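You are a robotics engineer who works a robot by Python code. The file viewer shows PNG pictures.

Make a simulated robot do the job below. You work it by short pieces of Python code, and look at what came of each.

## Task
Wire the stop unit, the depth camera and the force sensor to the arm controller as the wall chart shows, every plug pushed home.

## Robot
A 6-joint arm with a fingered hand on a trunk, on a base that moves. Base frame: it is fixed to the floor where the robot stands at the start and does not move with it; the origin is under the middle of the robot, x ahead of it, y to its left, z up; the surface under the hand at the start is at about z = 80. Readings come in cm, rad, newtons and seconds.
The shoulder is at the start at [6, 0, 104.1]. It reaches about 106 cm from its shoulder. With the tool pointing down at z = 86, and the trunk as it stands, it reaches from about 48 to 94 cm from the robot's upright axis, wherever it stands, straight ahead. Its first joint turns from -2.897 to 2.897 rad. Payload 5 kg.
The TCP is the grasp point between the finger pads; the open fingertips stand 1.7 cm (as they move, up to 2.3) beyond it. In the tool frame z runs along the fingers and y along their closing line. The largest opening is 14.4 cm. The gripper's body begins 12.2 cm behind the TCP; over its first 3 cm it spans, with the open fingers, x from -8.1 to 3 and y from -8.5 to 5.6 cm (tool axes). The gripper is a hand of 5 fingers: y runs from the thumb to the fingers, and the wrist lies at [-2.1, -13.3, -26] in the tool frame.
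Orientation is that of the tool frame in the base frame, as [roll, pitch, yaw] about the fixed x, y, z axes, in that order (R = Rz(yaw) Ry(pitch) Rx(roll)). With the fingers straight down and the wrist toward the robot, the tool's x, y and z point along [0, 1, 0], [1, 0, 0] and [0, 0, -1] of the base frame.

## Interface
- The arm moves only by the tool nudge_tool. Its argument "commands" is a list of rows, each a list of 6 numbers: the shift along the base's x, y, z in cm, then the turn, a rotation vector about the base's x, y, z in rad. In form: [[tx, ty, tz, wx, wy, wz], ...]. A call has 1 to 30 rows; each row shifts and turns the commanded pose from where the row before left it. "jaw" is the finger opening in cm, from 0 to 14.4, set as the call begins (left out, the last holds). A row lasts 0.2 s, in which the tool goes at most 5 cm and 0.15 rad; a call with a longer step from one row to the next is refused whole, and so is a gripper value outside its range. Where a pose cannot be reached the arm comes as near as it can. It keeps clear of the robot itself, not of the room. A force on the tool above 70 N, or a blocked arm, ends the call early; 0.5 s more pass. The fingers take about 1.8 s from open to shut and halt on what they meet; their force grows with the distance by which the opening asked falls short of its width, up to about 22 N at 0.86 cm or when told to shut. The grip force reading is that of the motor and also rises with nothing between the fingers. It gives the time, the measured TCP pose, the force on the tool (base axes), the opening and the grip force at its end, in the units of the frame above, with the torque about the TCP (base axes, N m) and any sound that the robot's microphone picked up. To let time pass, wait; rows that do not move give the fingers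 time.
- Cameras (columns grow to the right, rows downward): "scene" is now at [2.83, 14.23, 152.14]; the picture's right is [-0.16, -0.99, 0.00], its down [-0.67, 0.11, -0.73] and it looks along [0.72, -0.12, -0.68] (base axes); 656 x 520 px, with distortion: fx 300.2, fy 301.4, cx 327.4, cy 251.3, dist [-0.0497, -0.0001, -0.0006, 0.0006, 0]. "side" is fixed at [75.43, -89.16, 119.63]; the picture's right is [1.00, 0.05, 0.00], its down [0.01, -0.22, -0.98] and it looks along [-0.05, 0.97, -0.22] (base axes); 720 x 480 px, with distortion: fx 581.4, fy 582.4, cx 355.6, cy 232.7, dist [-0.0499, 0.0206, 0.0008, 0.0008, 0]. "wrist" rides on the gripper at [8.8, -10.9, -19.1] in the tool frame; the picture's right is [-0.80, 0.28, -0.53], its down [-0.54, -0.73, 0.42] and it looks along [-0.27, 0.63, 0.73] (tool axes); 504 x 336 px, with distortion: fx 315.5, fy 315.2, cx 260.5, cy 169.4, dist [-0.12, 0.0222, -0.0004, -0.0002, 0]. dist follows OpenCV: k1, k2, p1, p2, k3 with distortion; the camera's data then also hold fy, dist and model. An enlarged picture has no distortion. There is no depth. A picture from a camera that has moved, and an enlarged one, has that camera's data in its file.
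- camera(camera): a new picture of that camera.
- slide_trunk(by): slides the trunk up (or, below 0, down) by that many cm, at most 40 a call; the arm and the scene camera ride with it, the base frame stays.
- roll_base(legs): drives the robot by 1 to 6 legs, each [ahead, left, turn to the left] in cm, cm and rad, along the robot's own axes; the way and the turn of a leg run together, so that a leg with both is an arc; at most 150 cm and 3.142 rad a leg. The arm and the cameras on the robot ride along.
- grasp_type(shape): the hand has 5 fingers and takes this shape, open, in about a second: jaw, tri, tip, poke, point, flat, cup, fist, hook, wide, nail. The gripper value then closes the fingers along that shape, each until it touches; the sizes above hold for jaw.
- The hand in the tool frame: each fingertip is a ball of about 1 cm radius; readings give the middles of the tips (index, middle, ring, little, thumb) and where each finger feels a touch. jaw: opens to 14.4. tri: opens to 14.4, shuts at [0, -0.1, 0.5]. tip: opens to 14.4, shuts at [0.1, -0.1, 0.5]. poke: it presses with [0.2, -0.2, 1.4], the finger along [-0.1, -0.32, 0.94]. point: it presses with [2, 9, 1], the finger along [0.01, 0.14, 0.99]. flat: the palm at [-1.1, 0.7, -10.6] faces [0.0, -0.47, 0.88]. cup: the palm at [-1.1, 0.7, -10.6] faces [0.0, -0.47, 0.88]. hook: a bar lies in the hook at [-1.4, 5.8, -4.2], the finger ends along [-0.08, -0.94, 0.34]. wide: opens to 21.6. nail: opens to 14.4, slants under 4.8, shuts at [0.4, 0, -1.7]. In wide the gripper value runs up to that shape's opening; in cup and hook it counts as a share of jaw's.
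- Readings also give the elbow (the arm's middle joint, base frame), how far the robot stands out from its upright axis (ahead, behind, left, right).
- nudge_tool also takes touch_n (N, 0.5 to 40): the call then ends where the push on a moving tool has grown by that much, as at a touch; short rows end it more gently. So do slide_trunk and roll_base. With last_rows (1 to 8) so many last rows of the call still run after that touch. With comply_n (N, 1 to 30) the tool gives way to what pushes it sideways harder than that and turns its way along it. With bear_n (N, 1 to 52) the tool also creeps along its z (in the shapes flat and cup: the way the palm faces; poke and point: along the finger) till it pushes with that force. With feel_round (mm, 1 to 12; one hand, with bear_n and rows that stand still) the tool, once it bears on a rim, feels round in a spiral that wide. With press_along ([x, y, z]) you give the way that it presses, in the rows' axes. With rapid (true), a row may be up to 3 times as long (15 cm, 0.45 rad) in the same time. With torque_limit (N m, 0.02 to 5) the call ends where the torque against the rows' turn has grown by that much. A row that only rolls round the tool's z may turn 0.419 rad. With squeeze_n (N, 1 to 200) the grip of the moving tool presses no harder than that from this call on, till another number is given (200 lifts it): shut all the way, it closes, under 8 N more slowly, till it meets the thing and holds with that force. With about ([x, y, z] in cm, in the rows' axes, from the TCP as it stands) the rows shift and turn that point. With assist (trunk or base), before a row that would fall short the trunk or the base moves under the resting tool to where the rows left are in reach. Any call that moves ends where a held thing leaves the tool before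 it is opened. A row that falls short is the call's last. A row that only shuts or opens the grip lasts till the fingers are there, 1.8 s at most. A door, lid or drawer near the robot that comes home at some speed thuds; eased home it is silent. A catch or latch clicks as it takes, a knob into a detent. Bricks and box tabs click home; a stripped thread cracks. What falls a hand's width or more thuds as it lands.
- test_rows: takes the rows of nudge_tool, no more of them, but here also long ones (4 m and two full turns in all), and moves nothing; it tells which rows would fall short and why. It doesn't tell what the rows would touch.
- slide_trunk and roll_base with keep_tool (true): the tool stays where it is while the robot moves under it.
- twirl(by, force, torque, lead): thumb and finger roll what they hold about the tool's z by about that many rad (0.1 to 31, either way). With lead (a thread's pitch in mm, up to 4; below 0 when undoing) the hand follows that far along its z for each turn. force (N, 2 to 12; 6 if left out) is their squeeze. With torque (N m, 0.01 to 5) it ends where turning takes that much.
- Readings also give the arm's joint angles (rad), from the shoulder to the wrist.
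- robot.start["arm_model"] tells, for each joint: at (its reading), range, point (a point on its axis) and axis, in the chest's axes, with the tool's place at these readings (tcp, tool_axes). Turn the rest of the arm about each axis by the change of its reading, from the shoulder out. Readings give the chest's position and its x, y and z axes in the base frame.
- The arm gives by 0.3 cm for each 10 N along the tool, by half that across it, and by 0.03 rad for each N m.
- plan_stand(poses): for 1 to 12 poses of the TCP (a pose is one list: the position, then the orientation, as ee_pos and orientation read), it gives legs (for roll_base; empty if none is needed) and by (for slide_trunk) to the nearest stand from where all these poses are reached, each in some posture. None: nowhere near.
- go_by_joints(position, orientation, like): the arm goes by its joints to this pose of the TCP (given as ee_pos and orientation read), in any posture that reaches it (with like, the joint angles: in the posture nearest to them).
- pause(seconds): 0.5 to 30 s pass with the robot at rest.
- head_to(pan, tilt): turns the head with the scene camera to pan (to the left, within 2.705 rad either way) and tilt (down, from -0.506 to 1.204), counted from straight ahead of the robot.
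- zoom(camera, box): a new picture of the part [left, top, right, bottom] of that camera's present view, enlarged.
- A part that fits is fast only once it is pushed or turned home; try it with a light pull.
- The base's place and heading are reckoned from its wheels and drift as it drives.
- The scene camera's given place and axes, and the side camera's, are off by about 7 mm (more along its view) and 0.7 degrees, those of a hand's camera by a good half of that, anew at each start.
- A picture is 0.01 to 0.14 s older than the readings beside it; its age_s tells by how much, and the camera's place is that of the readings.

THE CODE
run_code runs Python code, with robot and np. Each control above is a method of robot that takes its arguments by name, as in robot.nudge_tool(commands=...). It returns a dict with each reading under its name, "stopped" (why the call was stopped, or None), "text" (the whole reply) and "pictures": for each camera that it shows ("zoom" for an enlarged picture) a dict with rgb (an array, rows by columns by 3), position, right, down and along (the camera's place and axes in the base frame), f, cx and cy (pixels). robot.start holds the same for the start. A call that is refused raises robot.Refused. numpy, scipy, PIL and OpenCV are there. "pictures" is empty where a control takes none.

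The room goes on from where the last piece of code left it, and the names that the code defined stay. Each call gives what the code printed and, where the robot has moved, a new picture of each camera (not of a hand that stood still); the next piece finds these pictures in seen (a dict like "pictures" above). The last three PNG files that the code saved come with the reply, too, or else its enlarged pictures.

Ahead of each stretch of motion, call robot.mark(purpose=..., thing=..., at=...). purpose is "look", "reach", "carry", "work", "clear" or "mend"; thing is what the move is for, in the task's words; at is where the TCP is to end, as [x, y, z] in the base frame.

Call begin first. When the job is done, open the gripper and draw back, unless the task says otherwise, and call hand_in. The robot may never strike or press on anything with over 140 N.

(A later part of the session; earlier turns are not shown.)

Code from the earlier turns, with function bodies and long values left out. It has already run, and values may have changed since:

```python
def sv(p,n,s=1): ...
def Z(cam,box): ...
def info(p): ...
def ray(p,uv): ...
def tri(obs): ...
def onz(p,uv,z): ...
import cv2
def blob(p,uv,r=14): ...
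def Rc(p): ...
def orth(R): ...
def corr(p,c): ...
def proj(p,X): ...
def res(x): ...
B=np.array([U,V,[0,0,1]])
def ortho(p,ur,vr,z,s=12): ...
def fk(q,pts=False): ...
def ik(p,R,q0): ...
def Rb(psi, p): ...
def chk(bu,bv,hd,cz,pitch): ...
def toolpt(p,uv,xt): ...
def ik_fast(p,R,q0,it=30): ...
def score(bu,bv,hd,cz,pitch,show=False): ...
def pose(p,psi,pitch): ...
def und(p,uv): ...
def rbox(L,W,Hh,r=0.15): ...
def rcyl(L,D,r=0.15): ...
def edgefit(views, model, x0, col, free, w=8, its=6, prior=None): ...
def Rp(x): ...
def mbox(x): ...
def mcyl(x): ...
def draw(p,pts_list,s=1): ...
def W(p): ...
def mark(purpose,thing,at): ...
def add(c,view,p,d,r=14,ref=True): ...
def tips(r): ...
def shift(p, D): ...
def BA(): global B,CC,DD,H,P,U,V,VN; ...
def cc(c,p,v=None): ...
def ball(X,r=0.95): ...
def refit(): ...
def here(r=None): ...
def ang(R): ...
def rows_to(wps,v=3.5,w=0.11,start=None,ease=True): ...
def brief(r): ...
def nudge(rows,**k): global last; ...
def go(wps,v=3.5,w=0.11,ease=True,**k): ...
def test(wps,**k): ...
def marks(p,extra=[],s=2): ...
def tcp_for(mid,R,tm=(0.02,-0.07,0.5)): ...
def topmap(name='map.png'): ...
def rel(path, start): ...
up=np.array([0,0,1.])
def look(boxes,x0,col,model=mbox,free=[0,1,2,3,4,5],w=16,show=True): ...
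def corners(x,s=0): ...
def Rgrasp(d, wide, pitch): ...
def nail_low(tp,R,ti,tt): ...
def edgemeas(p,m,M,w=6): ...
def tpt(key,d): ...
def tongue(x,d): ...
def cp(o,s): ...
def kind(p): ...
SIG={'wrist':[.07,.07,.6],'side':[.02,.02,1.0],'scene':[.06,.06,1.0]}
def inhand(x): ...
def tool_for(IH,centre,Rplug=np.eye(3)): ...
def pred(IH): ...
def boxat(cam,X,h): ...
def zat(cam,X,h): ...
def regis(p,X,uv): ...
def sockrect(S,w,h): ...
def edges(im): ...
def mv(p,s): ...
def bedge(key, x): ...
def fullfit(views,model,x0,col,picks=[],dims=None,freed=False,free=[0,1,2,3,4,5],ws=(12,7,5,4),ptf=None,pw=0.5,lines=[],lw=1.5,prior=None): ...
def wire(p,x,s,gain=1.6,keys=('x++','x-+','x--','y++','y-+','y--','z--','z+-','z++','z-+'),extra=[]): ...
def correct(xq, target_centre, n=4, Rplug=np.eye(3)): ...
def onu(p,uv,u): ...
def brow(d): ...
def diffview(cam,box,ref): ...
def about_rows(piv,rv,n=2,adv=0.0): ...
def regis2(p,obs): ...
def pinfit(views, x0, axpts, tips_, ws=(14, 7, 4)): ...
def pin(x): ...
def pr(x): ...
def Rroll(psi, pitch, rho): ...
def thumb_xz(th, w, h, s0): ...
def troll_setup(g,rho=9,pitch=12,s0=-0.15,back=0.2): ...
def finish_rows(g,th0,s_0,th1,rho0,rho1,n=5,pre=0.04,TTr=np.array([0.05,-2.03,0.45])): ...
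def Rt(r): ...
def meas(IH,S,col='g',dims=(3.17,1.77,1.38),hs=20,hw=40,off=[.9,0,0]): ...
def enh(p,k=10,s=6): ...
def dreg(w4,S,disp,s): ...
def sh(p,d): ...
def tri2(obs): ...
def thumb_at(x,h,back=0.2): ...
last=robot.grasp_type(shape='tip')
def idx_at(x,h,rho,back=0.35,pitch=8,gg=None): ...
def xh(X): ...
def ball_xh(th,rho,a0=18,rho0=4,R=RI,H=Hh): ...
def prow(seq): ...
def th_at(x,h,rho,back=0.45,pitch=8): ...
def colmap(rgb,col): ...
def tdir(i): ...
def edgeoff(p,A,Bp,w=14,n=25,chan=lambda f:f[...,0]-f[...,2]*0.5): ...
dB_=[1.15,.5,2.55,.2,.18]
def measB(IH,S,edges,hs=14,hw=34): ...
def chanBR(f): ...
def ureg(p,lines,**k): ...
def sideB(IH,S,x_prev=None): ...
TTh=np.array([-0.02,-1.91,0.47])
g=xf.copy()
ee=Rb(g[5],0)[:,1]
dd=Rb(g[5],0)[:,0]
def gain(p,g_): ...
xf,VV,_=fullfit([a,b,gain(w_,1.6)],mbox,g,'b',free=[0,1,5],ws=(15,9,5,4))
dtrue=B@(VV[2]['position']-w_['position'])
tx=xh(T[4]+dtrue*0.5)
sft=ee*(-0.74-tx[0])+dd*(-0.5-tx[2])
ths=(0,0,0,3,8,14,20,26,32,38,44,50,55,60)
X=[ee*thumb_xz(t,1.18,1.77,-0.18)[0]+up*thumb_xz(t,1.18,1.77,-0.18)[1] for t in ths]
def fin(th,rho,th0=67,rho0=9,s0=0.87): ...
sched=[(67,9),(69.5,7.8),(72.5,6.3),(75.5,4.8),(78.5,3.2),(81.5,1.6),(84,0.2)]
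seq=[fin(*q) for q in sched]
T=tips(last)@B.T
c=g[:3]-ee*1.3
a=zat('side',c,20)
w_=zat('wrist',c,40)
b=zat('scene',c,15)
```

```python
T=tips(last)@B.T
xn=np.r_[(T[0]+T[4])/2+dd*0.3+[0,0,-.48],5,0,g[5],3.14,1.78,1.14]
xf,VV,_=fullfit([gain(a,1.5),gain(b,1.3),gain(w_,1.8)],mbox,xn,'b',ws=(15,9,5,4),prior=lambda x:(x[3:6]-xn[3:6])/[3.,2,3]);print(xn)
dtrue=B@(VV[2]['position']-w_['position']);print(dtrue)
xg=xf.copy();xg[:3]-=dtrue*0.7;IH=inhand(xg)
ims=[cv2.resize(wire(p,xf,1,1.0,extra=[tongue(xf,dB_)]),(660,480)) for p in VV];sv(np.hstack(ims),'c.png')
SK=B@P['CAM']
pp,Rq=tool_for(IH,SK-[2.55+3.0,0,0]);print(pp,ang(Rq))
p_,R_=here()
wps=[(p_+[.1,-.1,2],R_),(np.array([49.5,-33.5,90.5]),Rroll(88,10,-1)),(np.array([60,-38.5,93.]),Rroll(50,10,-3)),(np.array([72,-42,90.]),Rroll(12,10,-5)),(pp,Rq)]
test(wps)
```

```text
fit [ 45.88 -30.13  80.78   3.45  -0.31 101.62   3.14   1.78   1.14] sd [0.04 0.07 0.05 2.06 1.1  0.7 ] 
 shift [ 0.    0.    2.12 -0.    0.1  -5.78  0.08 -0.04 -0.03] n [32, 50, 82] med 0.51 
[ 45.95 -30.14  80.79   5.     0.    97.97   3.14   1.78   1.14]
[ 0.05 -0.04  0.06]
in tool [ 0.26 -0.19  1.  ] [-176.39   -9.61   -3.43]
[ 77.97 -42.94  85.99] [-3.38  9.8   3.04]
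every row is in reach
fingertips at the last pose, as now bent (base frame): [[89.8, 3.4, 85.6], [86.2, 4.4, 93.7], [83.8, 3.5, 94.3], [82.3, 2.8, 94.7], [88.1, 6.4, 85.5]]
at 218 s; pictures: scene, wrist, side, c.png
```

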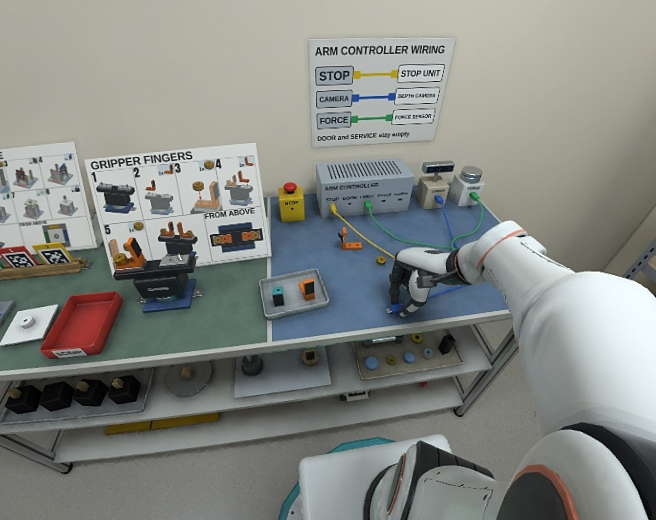

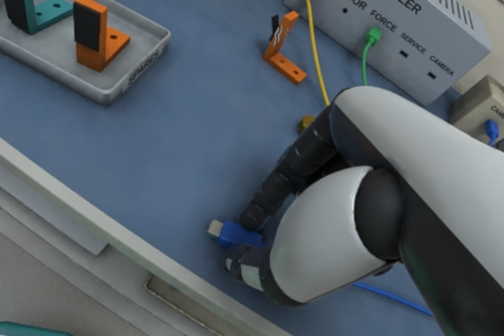

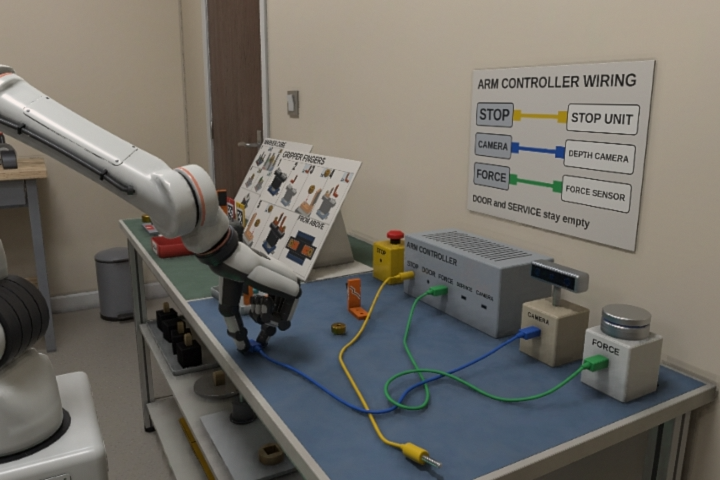

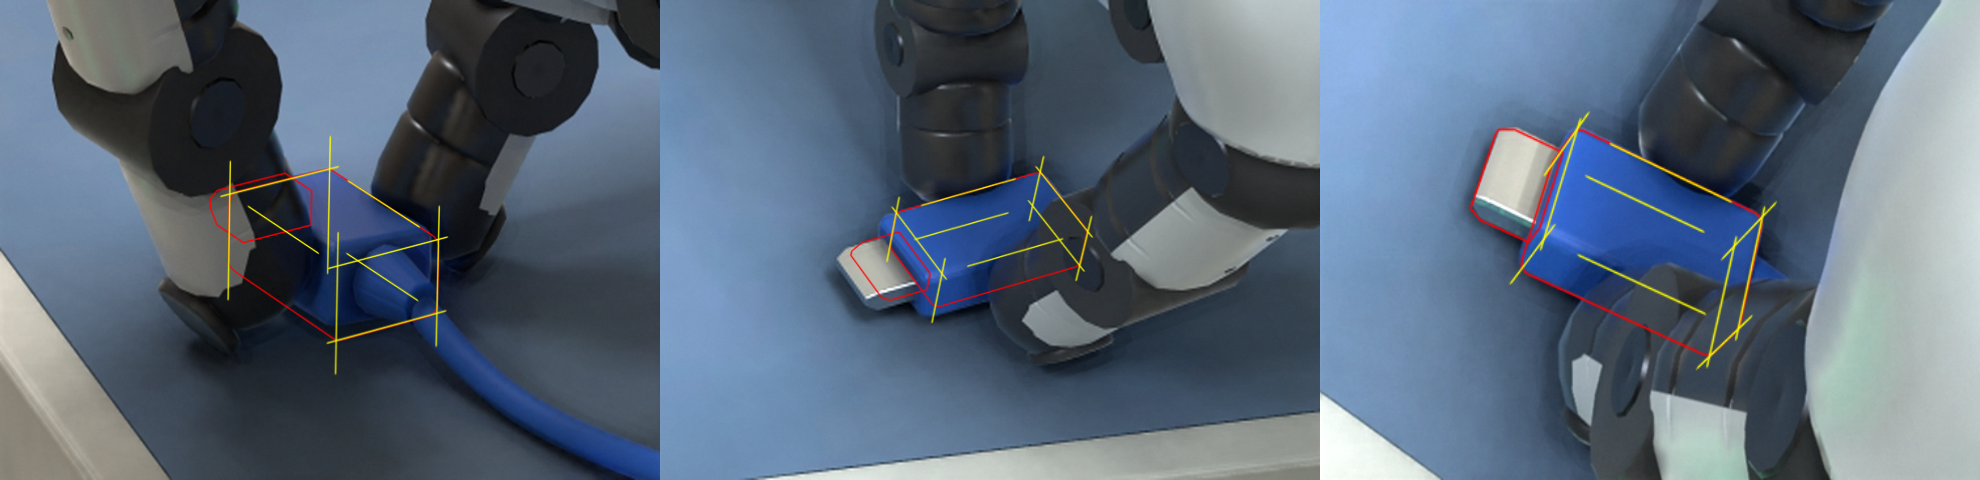

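```python
xg[3]=6;xg[5]=100;xg[2]+=.05;IH=inhand(xg)
pp,Rq=tool_for(IH,SK-[2.55+3.0,0,0]);wps[-1]=(pp,Rq)
mark('carry','blue plug to CAMERA',pp)
go(wps,v=2.6,w=0.10)
a,w_,xq=meas(IH,SK,dims=(3.14,1.78,1.14),hs=26,hw=56,off=[2.0,0,0])
print(B@w_['position'])
sv(draw(gain(a,2.2),[mbox(xq),tongue(xq,dB_),sockrect(SK,1.3,.55)],1.5),'a.png');sv(draw(gain(w_,1.7),[mbox(xq),tongue(xq,dB_),sockrect(SK,1.3,.55)],2),'b.png')
w4=zat('wrist',SK,14);sv(draw(enh(w4),[sockrect(SK,1.3,.55)],2.5),'c.png');print((proj(w4,W(SK))+.5)*2.5-.5)
```

```text
in tool [ 0.27 -0.19  0.95] [-174.12   -9.61   -1.78]
t 223.6 stop None | p [ 77.85 -42.88  86.03] ang [-1.65  9.9   5.68] F [ 0.   0.  -0.1] w 1.39 gf 10.2
   tips [0.11, 1.64, 0.57] [-0.01, -1.69, 0.44] q [0.063, 0.552, 0.0, 1.293, -1.213, 1.438, 1.44]
   > touch: [[0.09, 0.89, 0.59], -, -, -, [0.01, -0.94, 0.47]]
   > joints allow a turn about the tool's z of: [0.698, -1.047]
[ 83.37 -29.91 105.78]
[634.99 409.76]
at 224 s; pictures: scene, wrist, side, a.png, b.png, c.png
```

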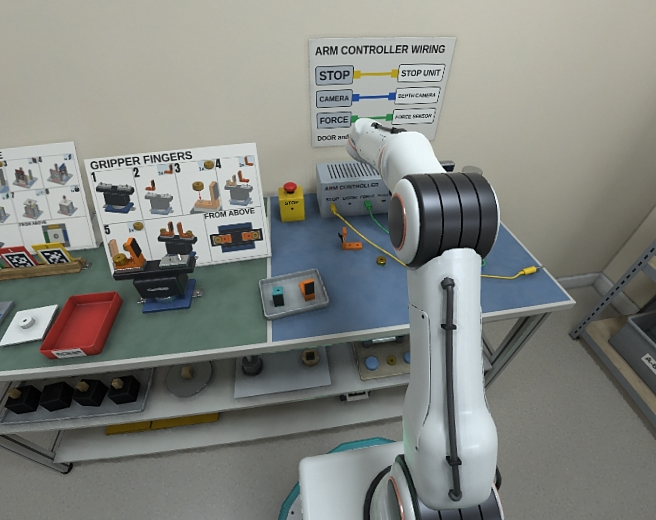

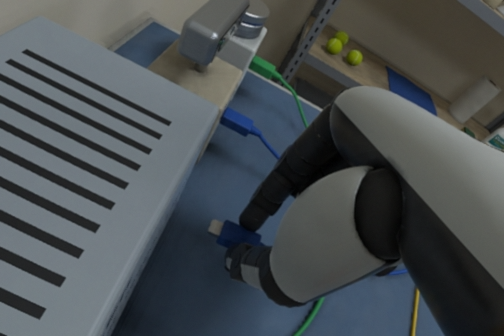

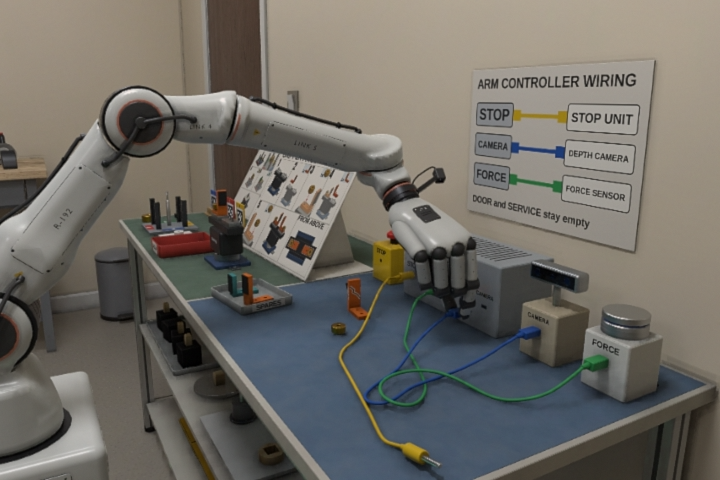

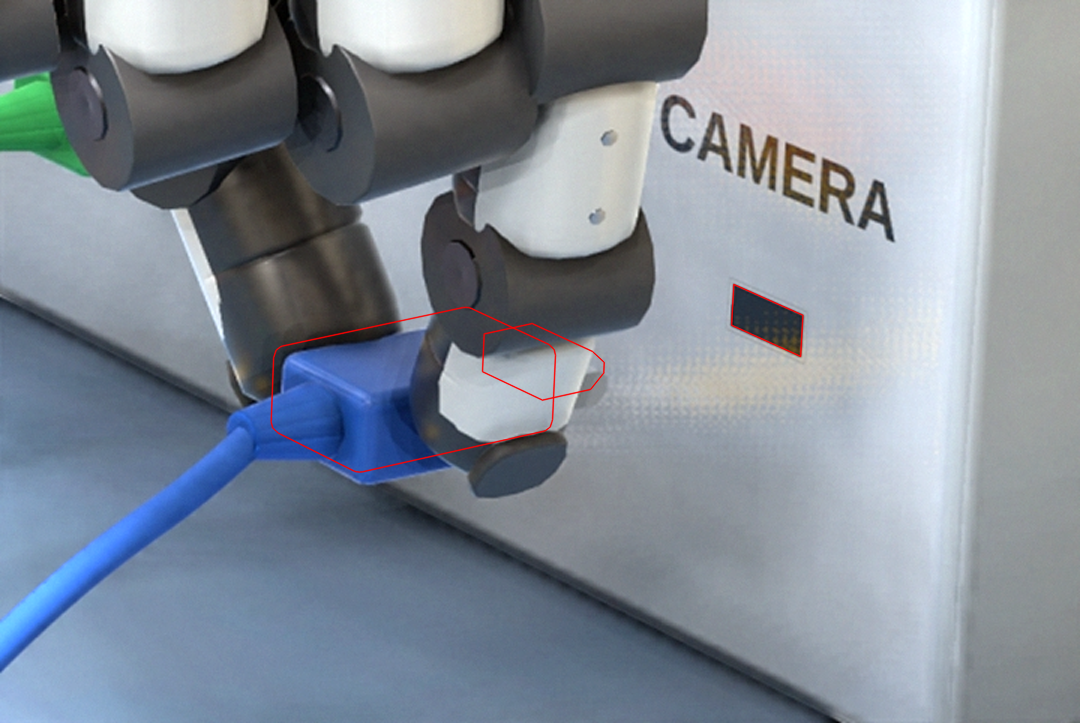

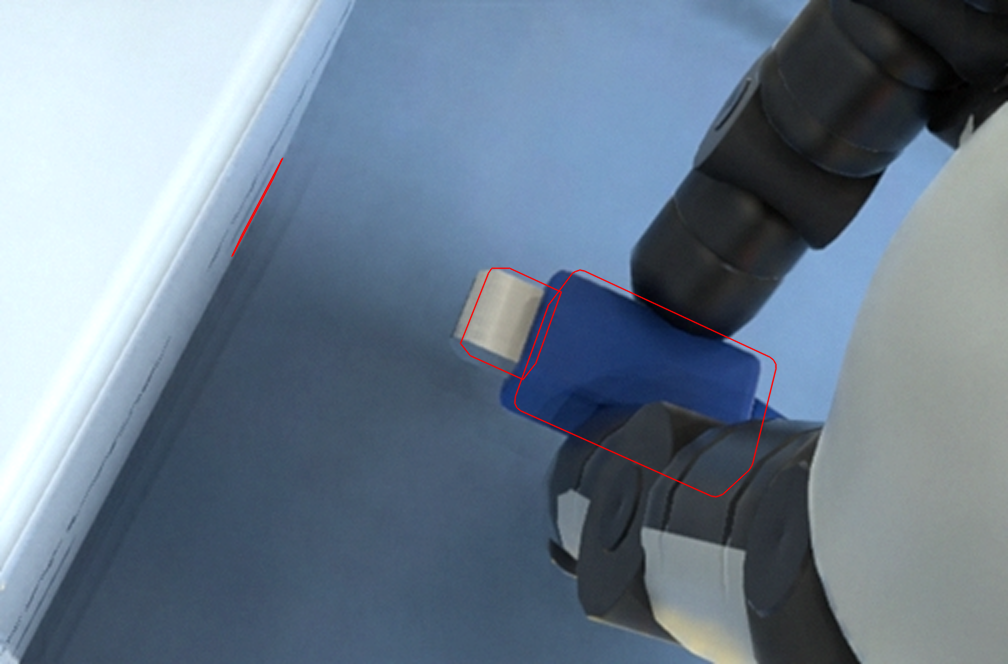

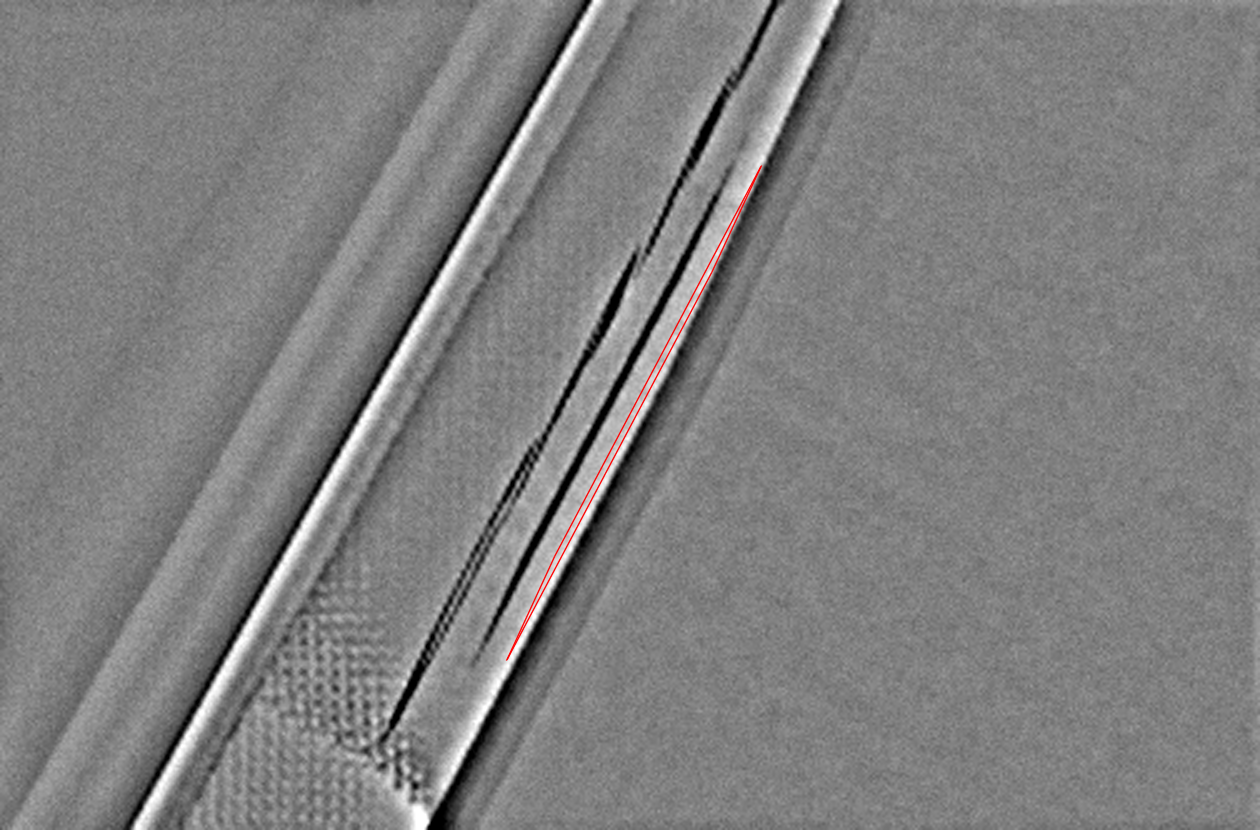

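```python
dpos=dreg(w4,SK,(601.5,415),2.5);print(B@dpos)
SIG['wrist']=[.015,.02,.08]
x0=xq+[.1,0,-.15,0,0,0,0,0,0]
a5=zat('side',x0[:3]+[.4,0,0],13);w5=sh(zat('wrist',x0[:3]+[.5,0,0],28),dpos)
xf,VV,_=fullfit([gain(a5,1.8),gain(w5,2.0)],mbox,x0,'b',ws=(22,12,8,6))
sv(draw(VV[0],[mbox(xf),tongue(xf,dB_)],1.5),'a.png');sv(draw(VV[1],[mbox(xf),tongue(xf,dB_)],2.2),'b.png')
print('tip',xf[:3]+Rp(xf)[:,0]*dB_[2]-SK)
sv(gain(a5,2.6),'c.png',1.5)
```

```text
reg [ 0.08 -0.01]
[-0.07 -0.04  0.02]
fit [ 78.35 -42.88  84.98   0.68   1.64  -0.42   3.14   1.78   1.14] sd [0.02 0.04 0.03 0.71 0.24 0.2 ] 
 shift [-0.02  0.01  2.15 -0.   -0.02 -0.28] n [92, 134] med 0.33 
tip [-3.05 -0.07 -0.13]
at 224 s; pictures: a.png, b.png, c.png
```

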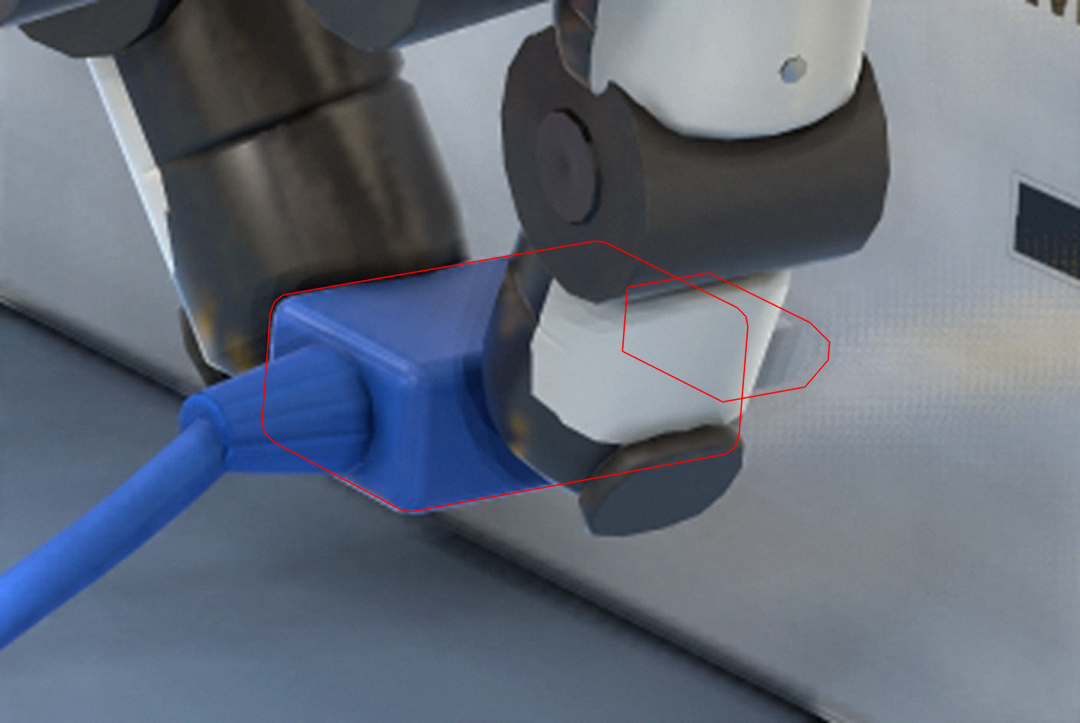

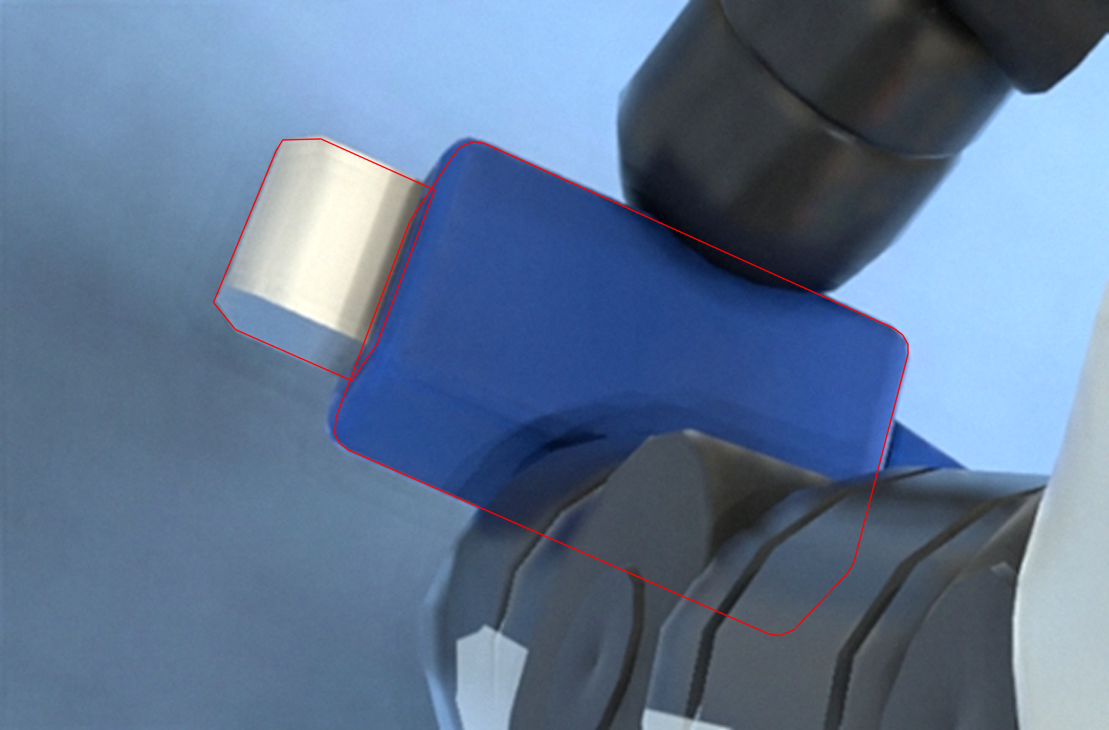

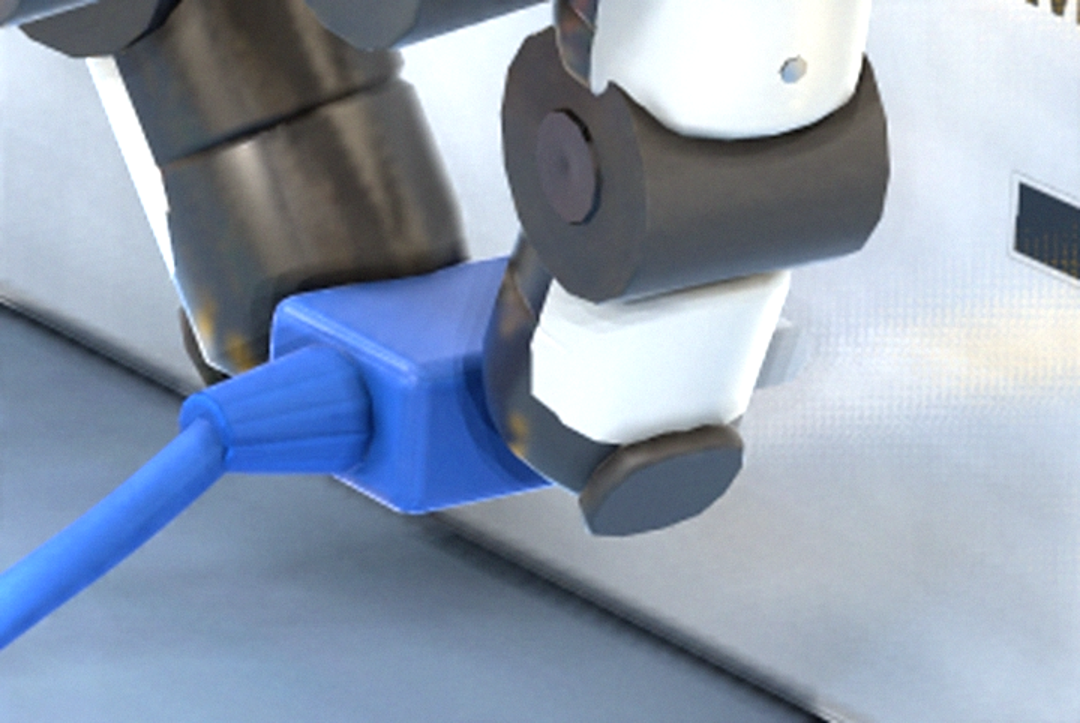

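```python
a6=zat('side',xf[:3]+[2.2,-.6,0],7)
f_=a6['rgb'].astype(float);lo,hi=np.percentile(f_[200:330,300:420],[1,99.5]);q=dict(a6);q['rgb']=np.clip((cv2.GaussianBlur(f_,(0,0),1.2)-lo)/(hi-lo)*255,0,255).astype(np.uint8)
sv(q,'a.png',1.5);sv(draw(q,[tongue(xf,dB_)]+[W(tpt(k,dB_)@Rp(xf).T+xf[:3])[None] for k in('sru','srd','tru','trd')],1.5),'b.png');print(a6['f'],a5['f'])
```

```text
8838.0 8838.0
at 224 s; pictures: a.png, b.png
```

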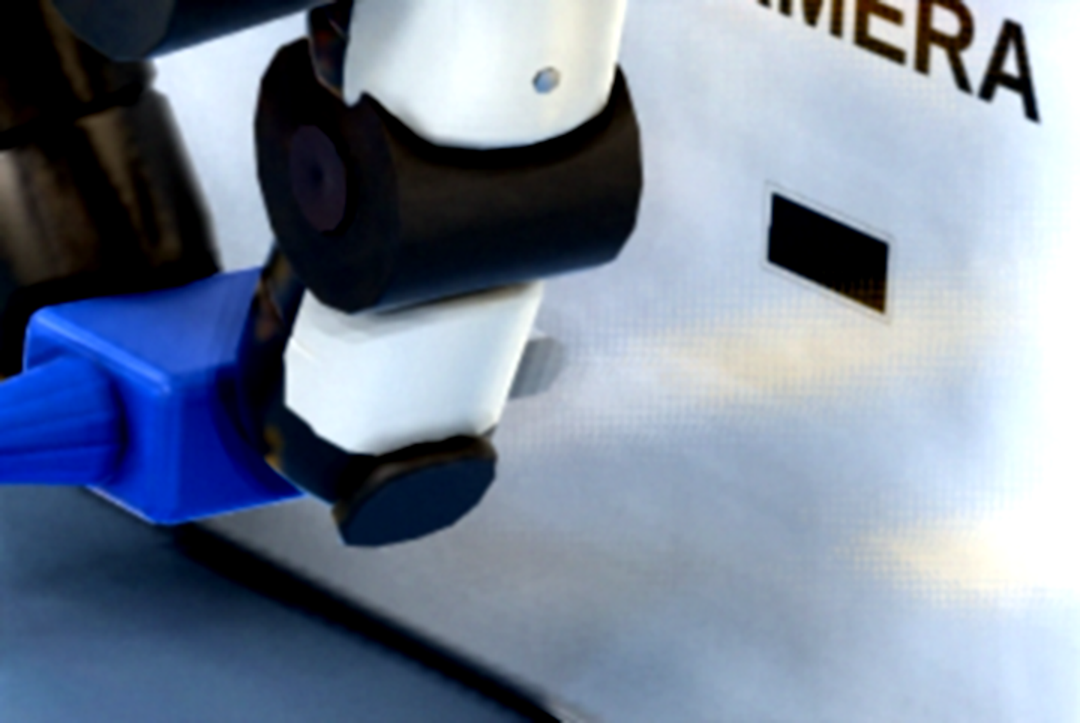

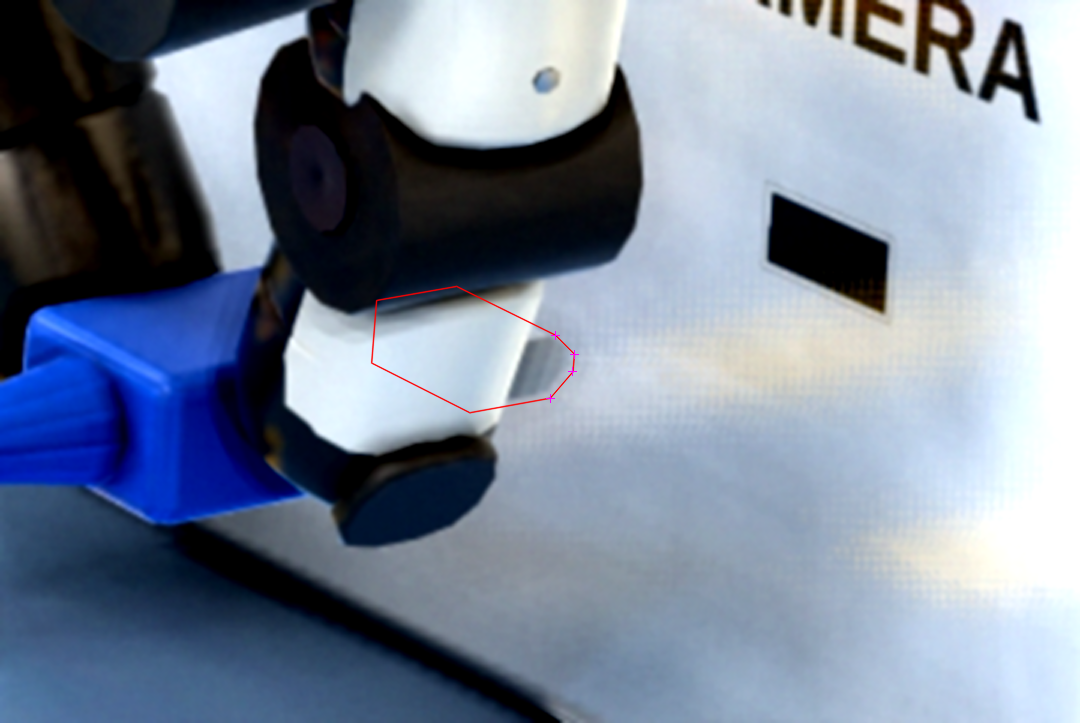

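```python
xm=xf.copy();xm[1]+=.02;xm[2]+=.01;xm[4]=1.4;xm[5]=-0.2;IH3=inhand(xm)
# calibrate the controller's top edge in the registered view, for the closer poses
w2=sh(zat('wrist',SK+[-.5,0,3],70),dpos)
nudge(correct(xm,SK-[3.0,0,0],n=4))
EK=[([83.95,-40.0,92.7],[83.95,-44.5,92.7])]
SIG['wrist']=[.04,.08,.08];SIG['side']=[.02,.02,.02]
xf,VV=measB(IH3,SK,EK)
a6=zat('side',SK+[-.8,0,0],7)
f_=a6['rgb'].astype(float);lo,hi=np.percentile(f_[150:330,250:480],[3,99.5]);q=dict(a6);q['rgb']=np.clip((cv2.GaussianBlur(f_,(0,0),1.0)-lo)/(hi-lo)*255,0,255).astype(np.uint8)
sv(draw(q,[sockrect(SK,1.3,.55)]+[W(tpt(k,dB_)@Rp(xf).T+xf[:3])[None] for k in('sru','srd','tru','trd')],1.5),'c.png')
```

```text
in tool [ 0.32 -0.13  1.1 ] [-173.36  -11.15   -1.62]
t 224.7 stop None | p [ 80.44 -42.82  86.03] ang [-1.87 11.07  6.44] F [ 0.08 -0.05  0.6 ] w 1.39 gf 10.2
   tips [0.11, 1.64, 0.57] [-0.01, -1.69, 0.44] q [0.058, 0.618, 0.0, 1.196, -1.229, 1.456, 1.433]
   > touch: [[-0.01, 0.86, 0.61], -, -, -, [0.03, -0.81, 0.43]]
   > joints allow a turn about the tool's z of: [0.698, -1.047]
[14.2 14.5 14.5 13.8 13.8 13.8 13.5 13.2 13.2 13.2 12.8 13.  13.  12.5 12.2 12.2 12.2 12.2 12.5 12. ]
u shift -0.3274844376080639
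fit [ 80.85 -42.95  85.11   1.57   0.27  -0.37   3.14   1.78   1.14] sd [0.05 0.06 0.04 0.41 0.25 0.25] 
 shift [ 0.    0.01  0.    0.02  0.   -0.36] n [93, 114] med 0.29 
[ 80.96 -42.82  85.    -0.11   0.26  -0.3    3.14   1.78   1.14]
tip [-0.56 -0.13  0.05]
at 225 s; pictures: scene, wrist, side, a.png, b.png, c.png
```

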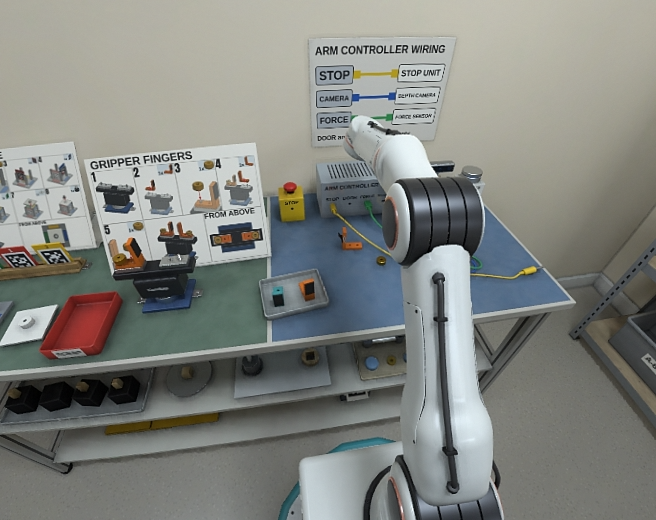

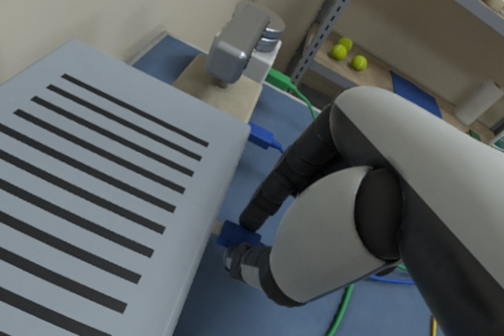

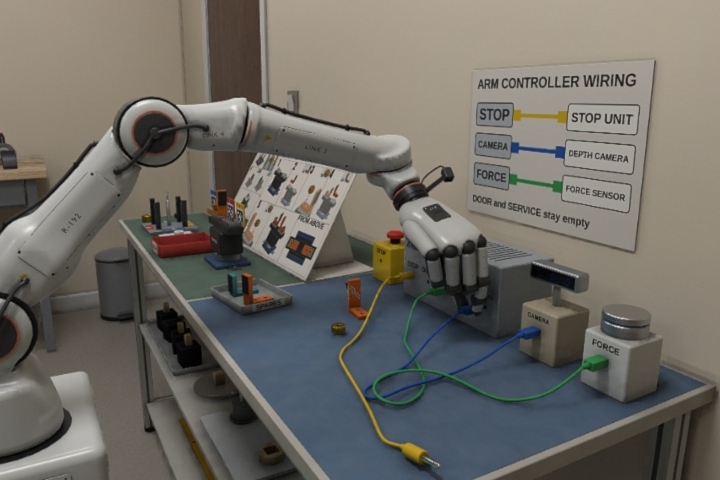

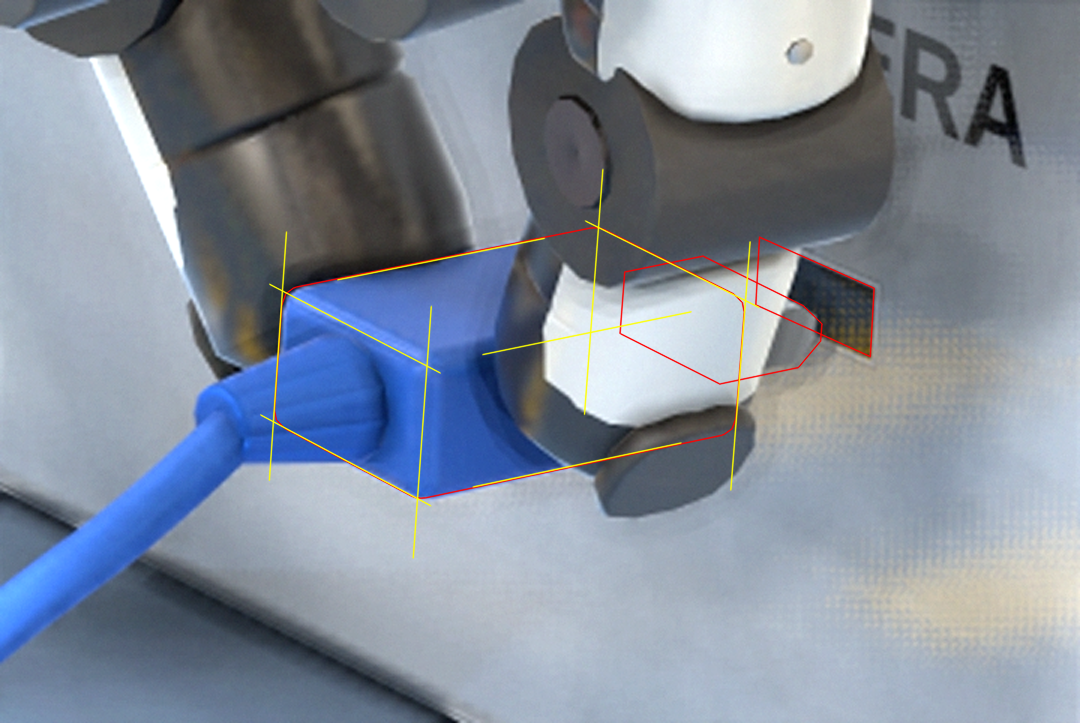

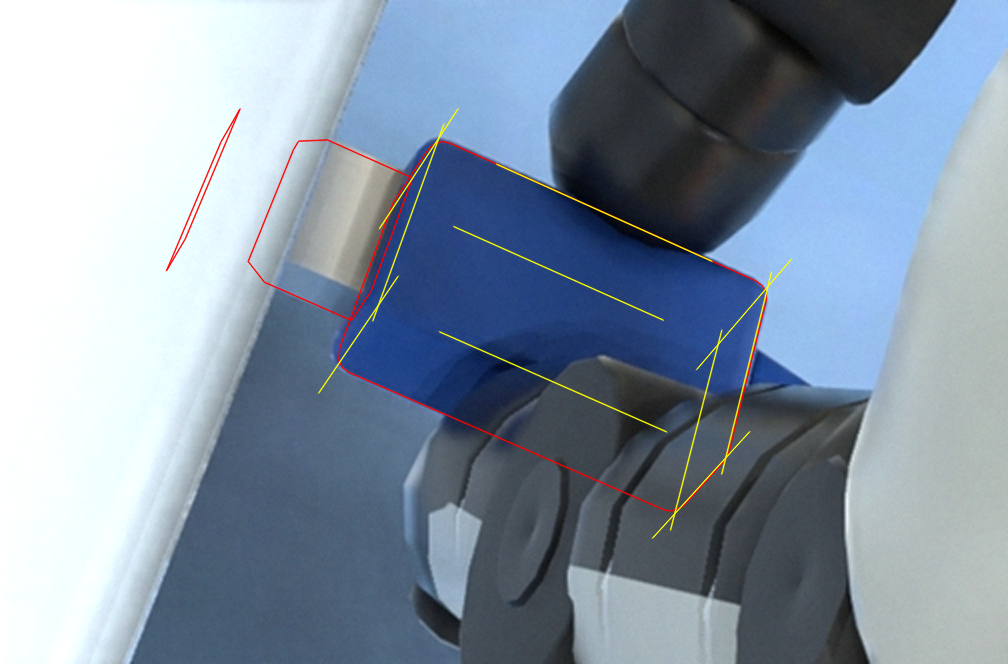

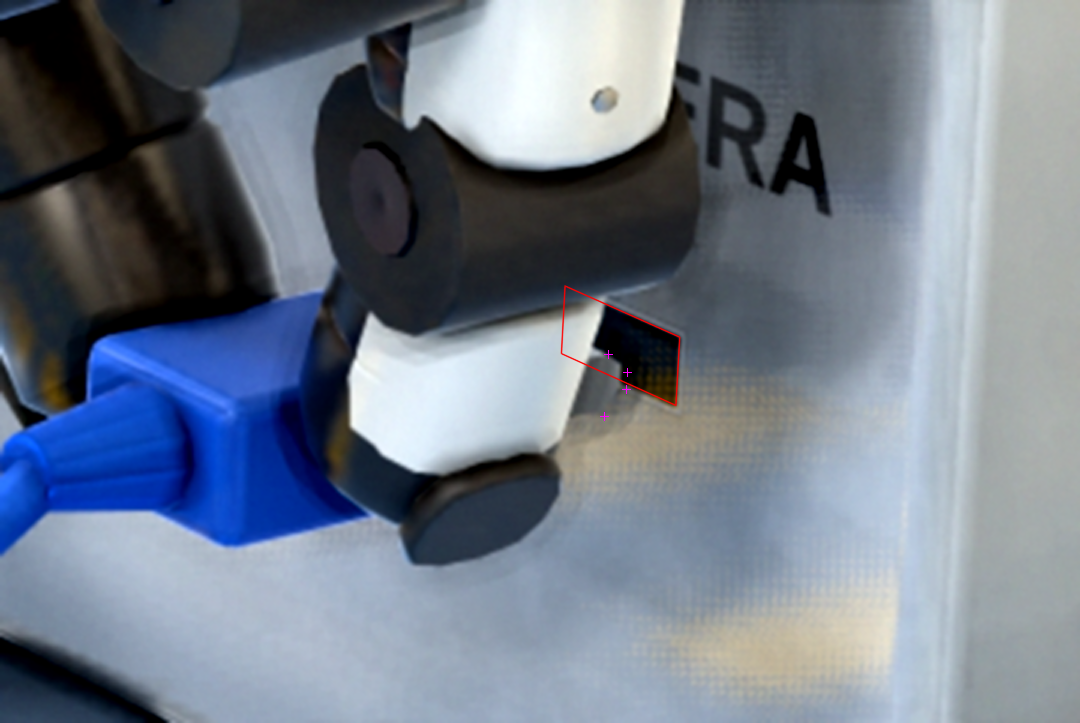

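```python
xm=xf.copy();xm[:3]=[80.91,-42.87,85.07];IH3=inhand(xm)
mark('work','blue plug into CAMERA',here()[0]+[1.45,0,0])
nudge([brow((.1,.03,-.02))]+[brow((.1,0,0))]*14,touch_n=4.5)
xf,VV=measB(IH3,SK,EK)
```

```text
in tool [ 0.28 -0.07  1.03] [-171.69  -11.17   -1.55]
t 227.7 stop stopped in row 12: the force on the tool changed by as much as was asked; the commanded pose now lies on the row's line, as far along as the tool got | p [ 81.22 -42.79  86.03] ang [-1.88 11.19  6.44] F [-2.55  0.06 -0.1 ] w 1.39 gf 10.1
   tips [0.06, 1.69, 0.74] [-0.01, -1.69, 0.44] q [0.056, 0.646, 0.0, 1.152, -1.23, 1.47, 1.415]
   > touch: [[0.09, 0.97, 0.45], -, -, -, [0.01, -0.9, 0.52]]
   > joints allow a turn about the tool's z of: [0.524, -1.047]
   > stopped in row 12: the force on the tool changed by as much as was asked; the commanded pose now lies on the row's line, as far along as the tool got
[6.5 6.2 6.2 6.  6.2 6.  5.8 5.5 5.8 6.5 5.2 5.8 5.  5.  5.  5.2 5.2 5.  5.2 5.5 5.5]
u shift -0.144622232262066
fit [ 81.63 -42.93  85.1    1.52   1.22   0.16   3.14   1.78   1.14] sd [0.04 0.06 0.04 0.36 0.25 0.3 ] 
 shift [ 0.    0.01  0.    0.01 -0.03 -0.21] n [97, 45] med 0.23 
[ 81.7  -42.84  85.07   1.57   0.16  -0.37   3.14   1.78   1.14]
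tip [ 0.23 -0.09  0.  ]
at 228 s; pictures: scene, wrist, side, a.png, b.png
```

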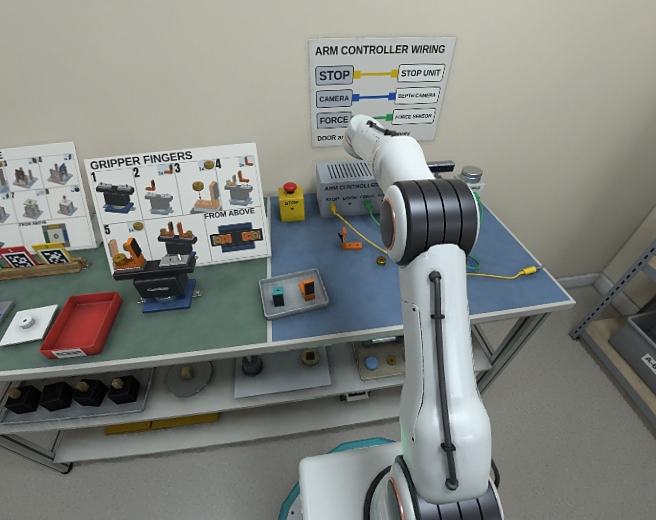

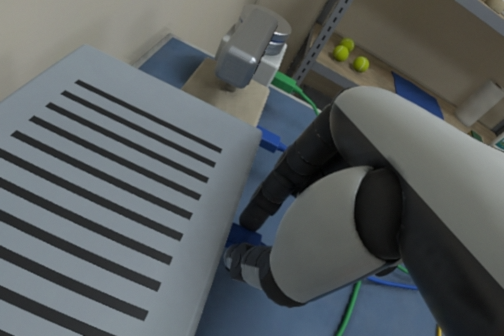

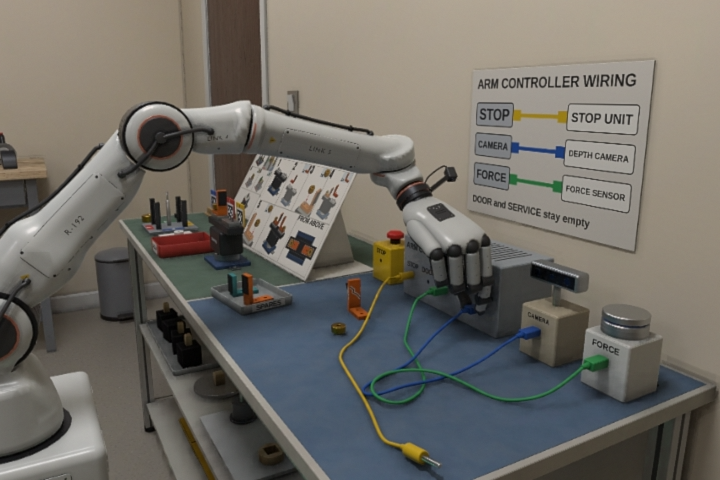

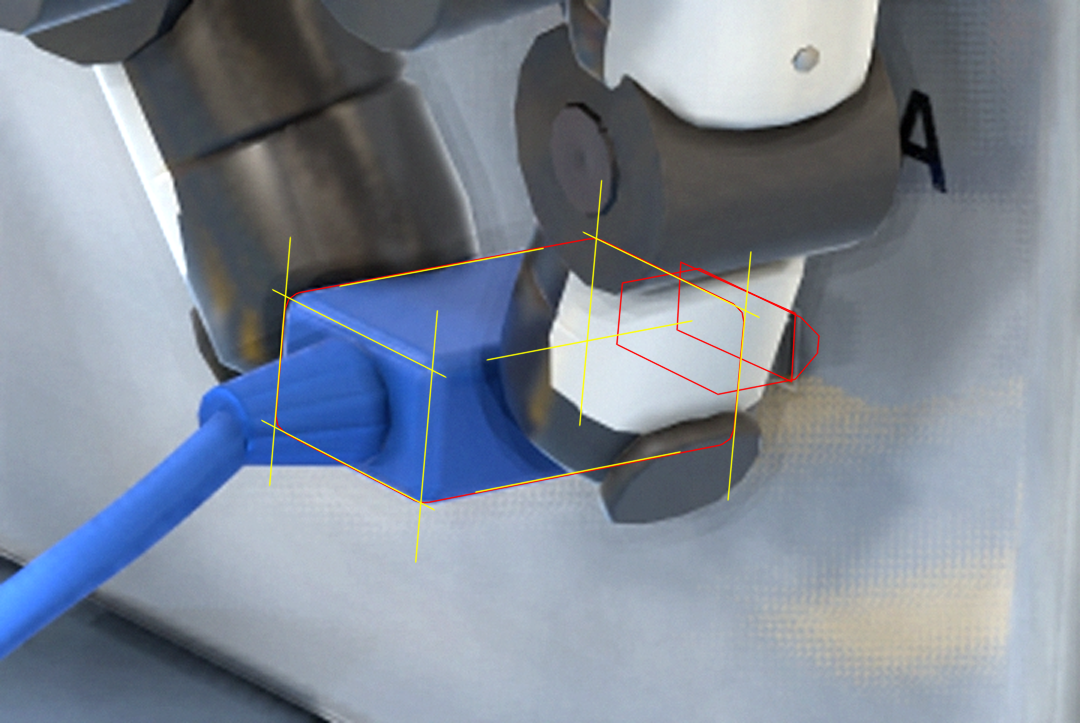

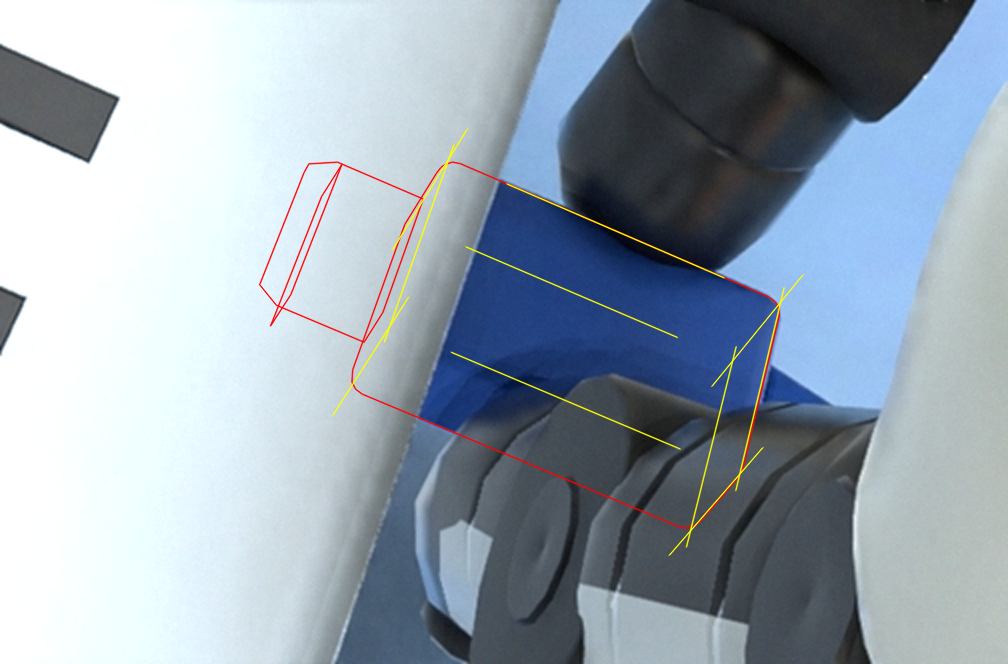

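```python
IH3=inhand(xf)
nudge([[0]*6]+[brow((.125,0.003,-.006))]*13,touch_n=17,squeeze_n=18,jaw=0)
xs=xf.copy();xs[:3]=SK-[1.6,0,0]
xf,VV=measB(inhand(xs),SK,EK,hs=16,hw=36)
print('gap',SK[0]-xf[0]-1.58)
```

```text
in tool [0.23 0.02 1.  ] [-171.62  -12.17   -2.21]
t 231.2 stop stopped in row 14: the force on the tool changed by as much as was asked; the commanded pose now lies on the row's line, as far along as the tool got | p [ 82.31 -42.78  85.9 ] ang [-2.29 10.95  6.33] F [-7.7   0.32  2.7 ] w 1.16 gf 18.3
   tips [0.06, 1.69, 0.74] [-0.33, -1.52, 0.41] q [0.054, 0.688, 0.0, 1.086, -1.234, 1.501, 1.389]
   > touch: [[0.2, 0.98, 0.51], -, -, -, [-0.36, -0.8, 0.52]]
   > joints allow a turn about the tool's z of: [0.524, -1.047]
   > heard: snap
   > stopped in row 14: the force on the tool changed by as much as was asked; the commanded pose now lies on the row's line, as far along as the tool got
in tool [-0.12 -0.05  0.85] [-171.66  -11.89   -2.62]
[ 5.2  5.5  5.2  5.2  5.2  5.2  4.5  5.   5.2  5.   4.5  5.   4.5  1.8  6.2  6.5  6.8  6.8  6.5 -7.8 -9.  -9.8]
u shift -0.13328175459763306
fit [ 82.32 -42.84  85.03   1.6    0.92   1.74   3.14   1.78   1.14] sd [0.05 0.06 0.04 0.35 0.37 0.77] 
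 shift [ 0.    0.    0.    0.01  0.02 -0.  ] n [116, 28] med 0.28 
[ 82.35 -42.83  85.04   1.52   1.22   0.16   3.14   1.78   1.14]
tip [ 0.92  0.06 -0.05]
gap 0.05011597189975525
at 231 s; pictures: scene, wrist, side, a.png, b.png
```

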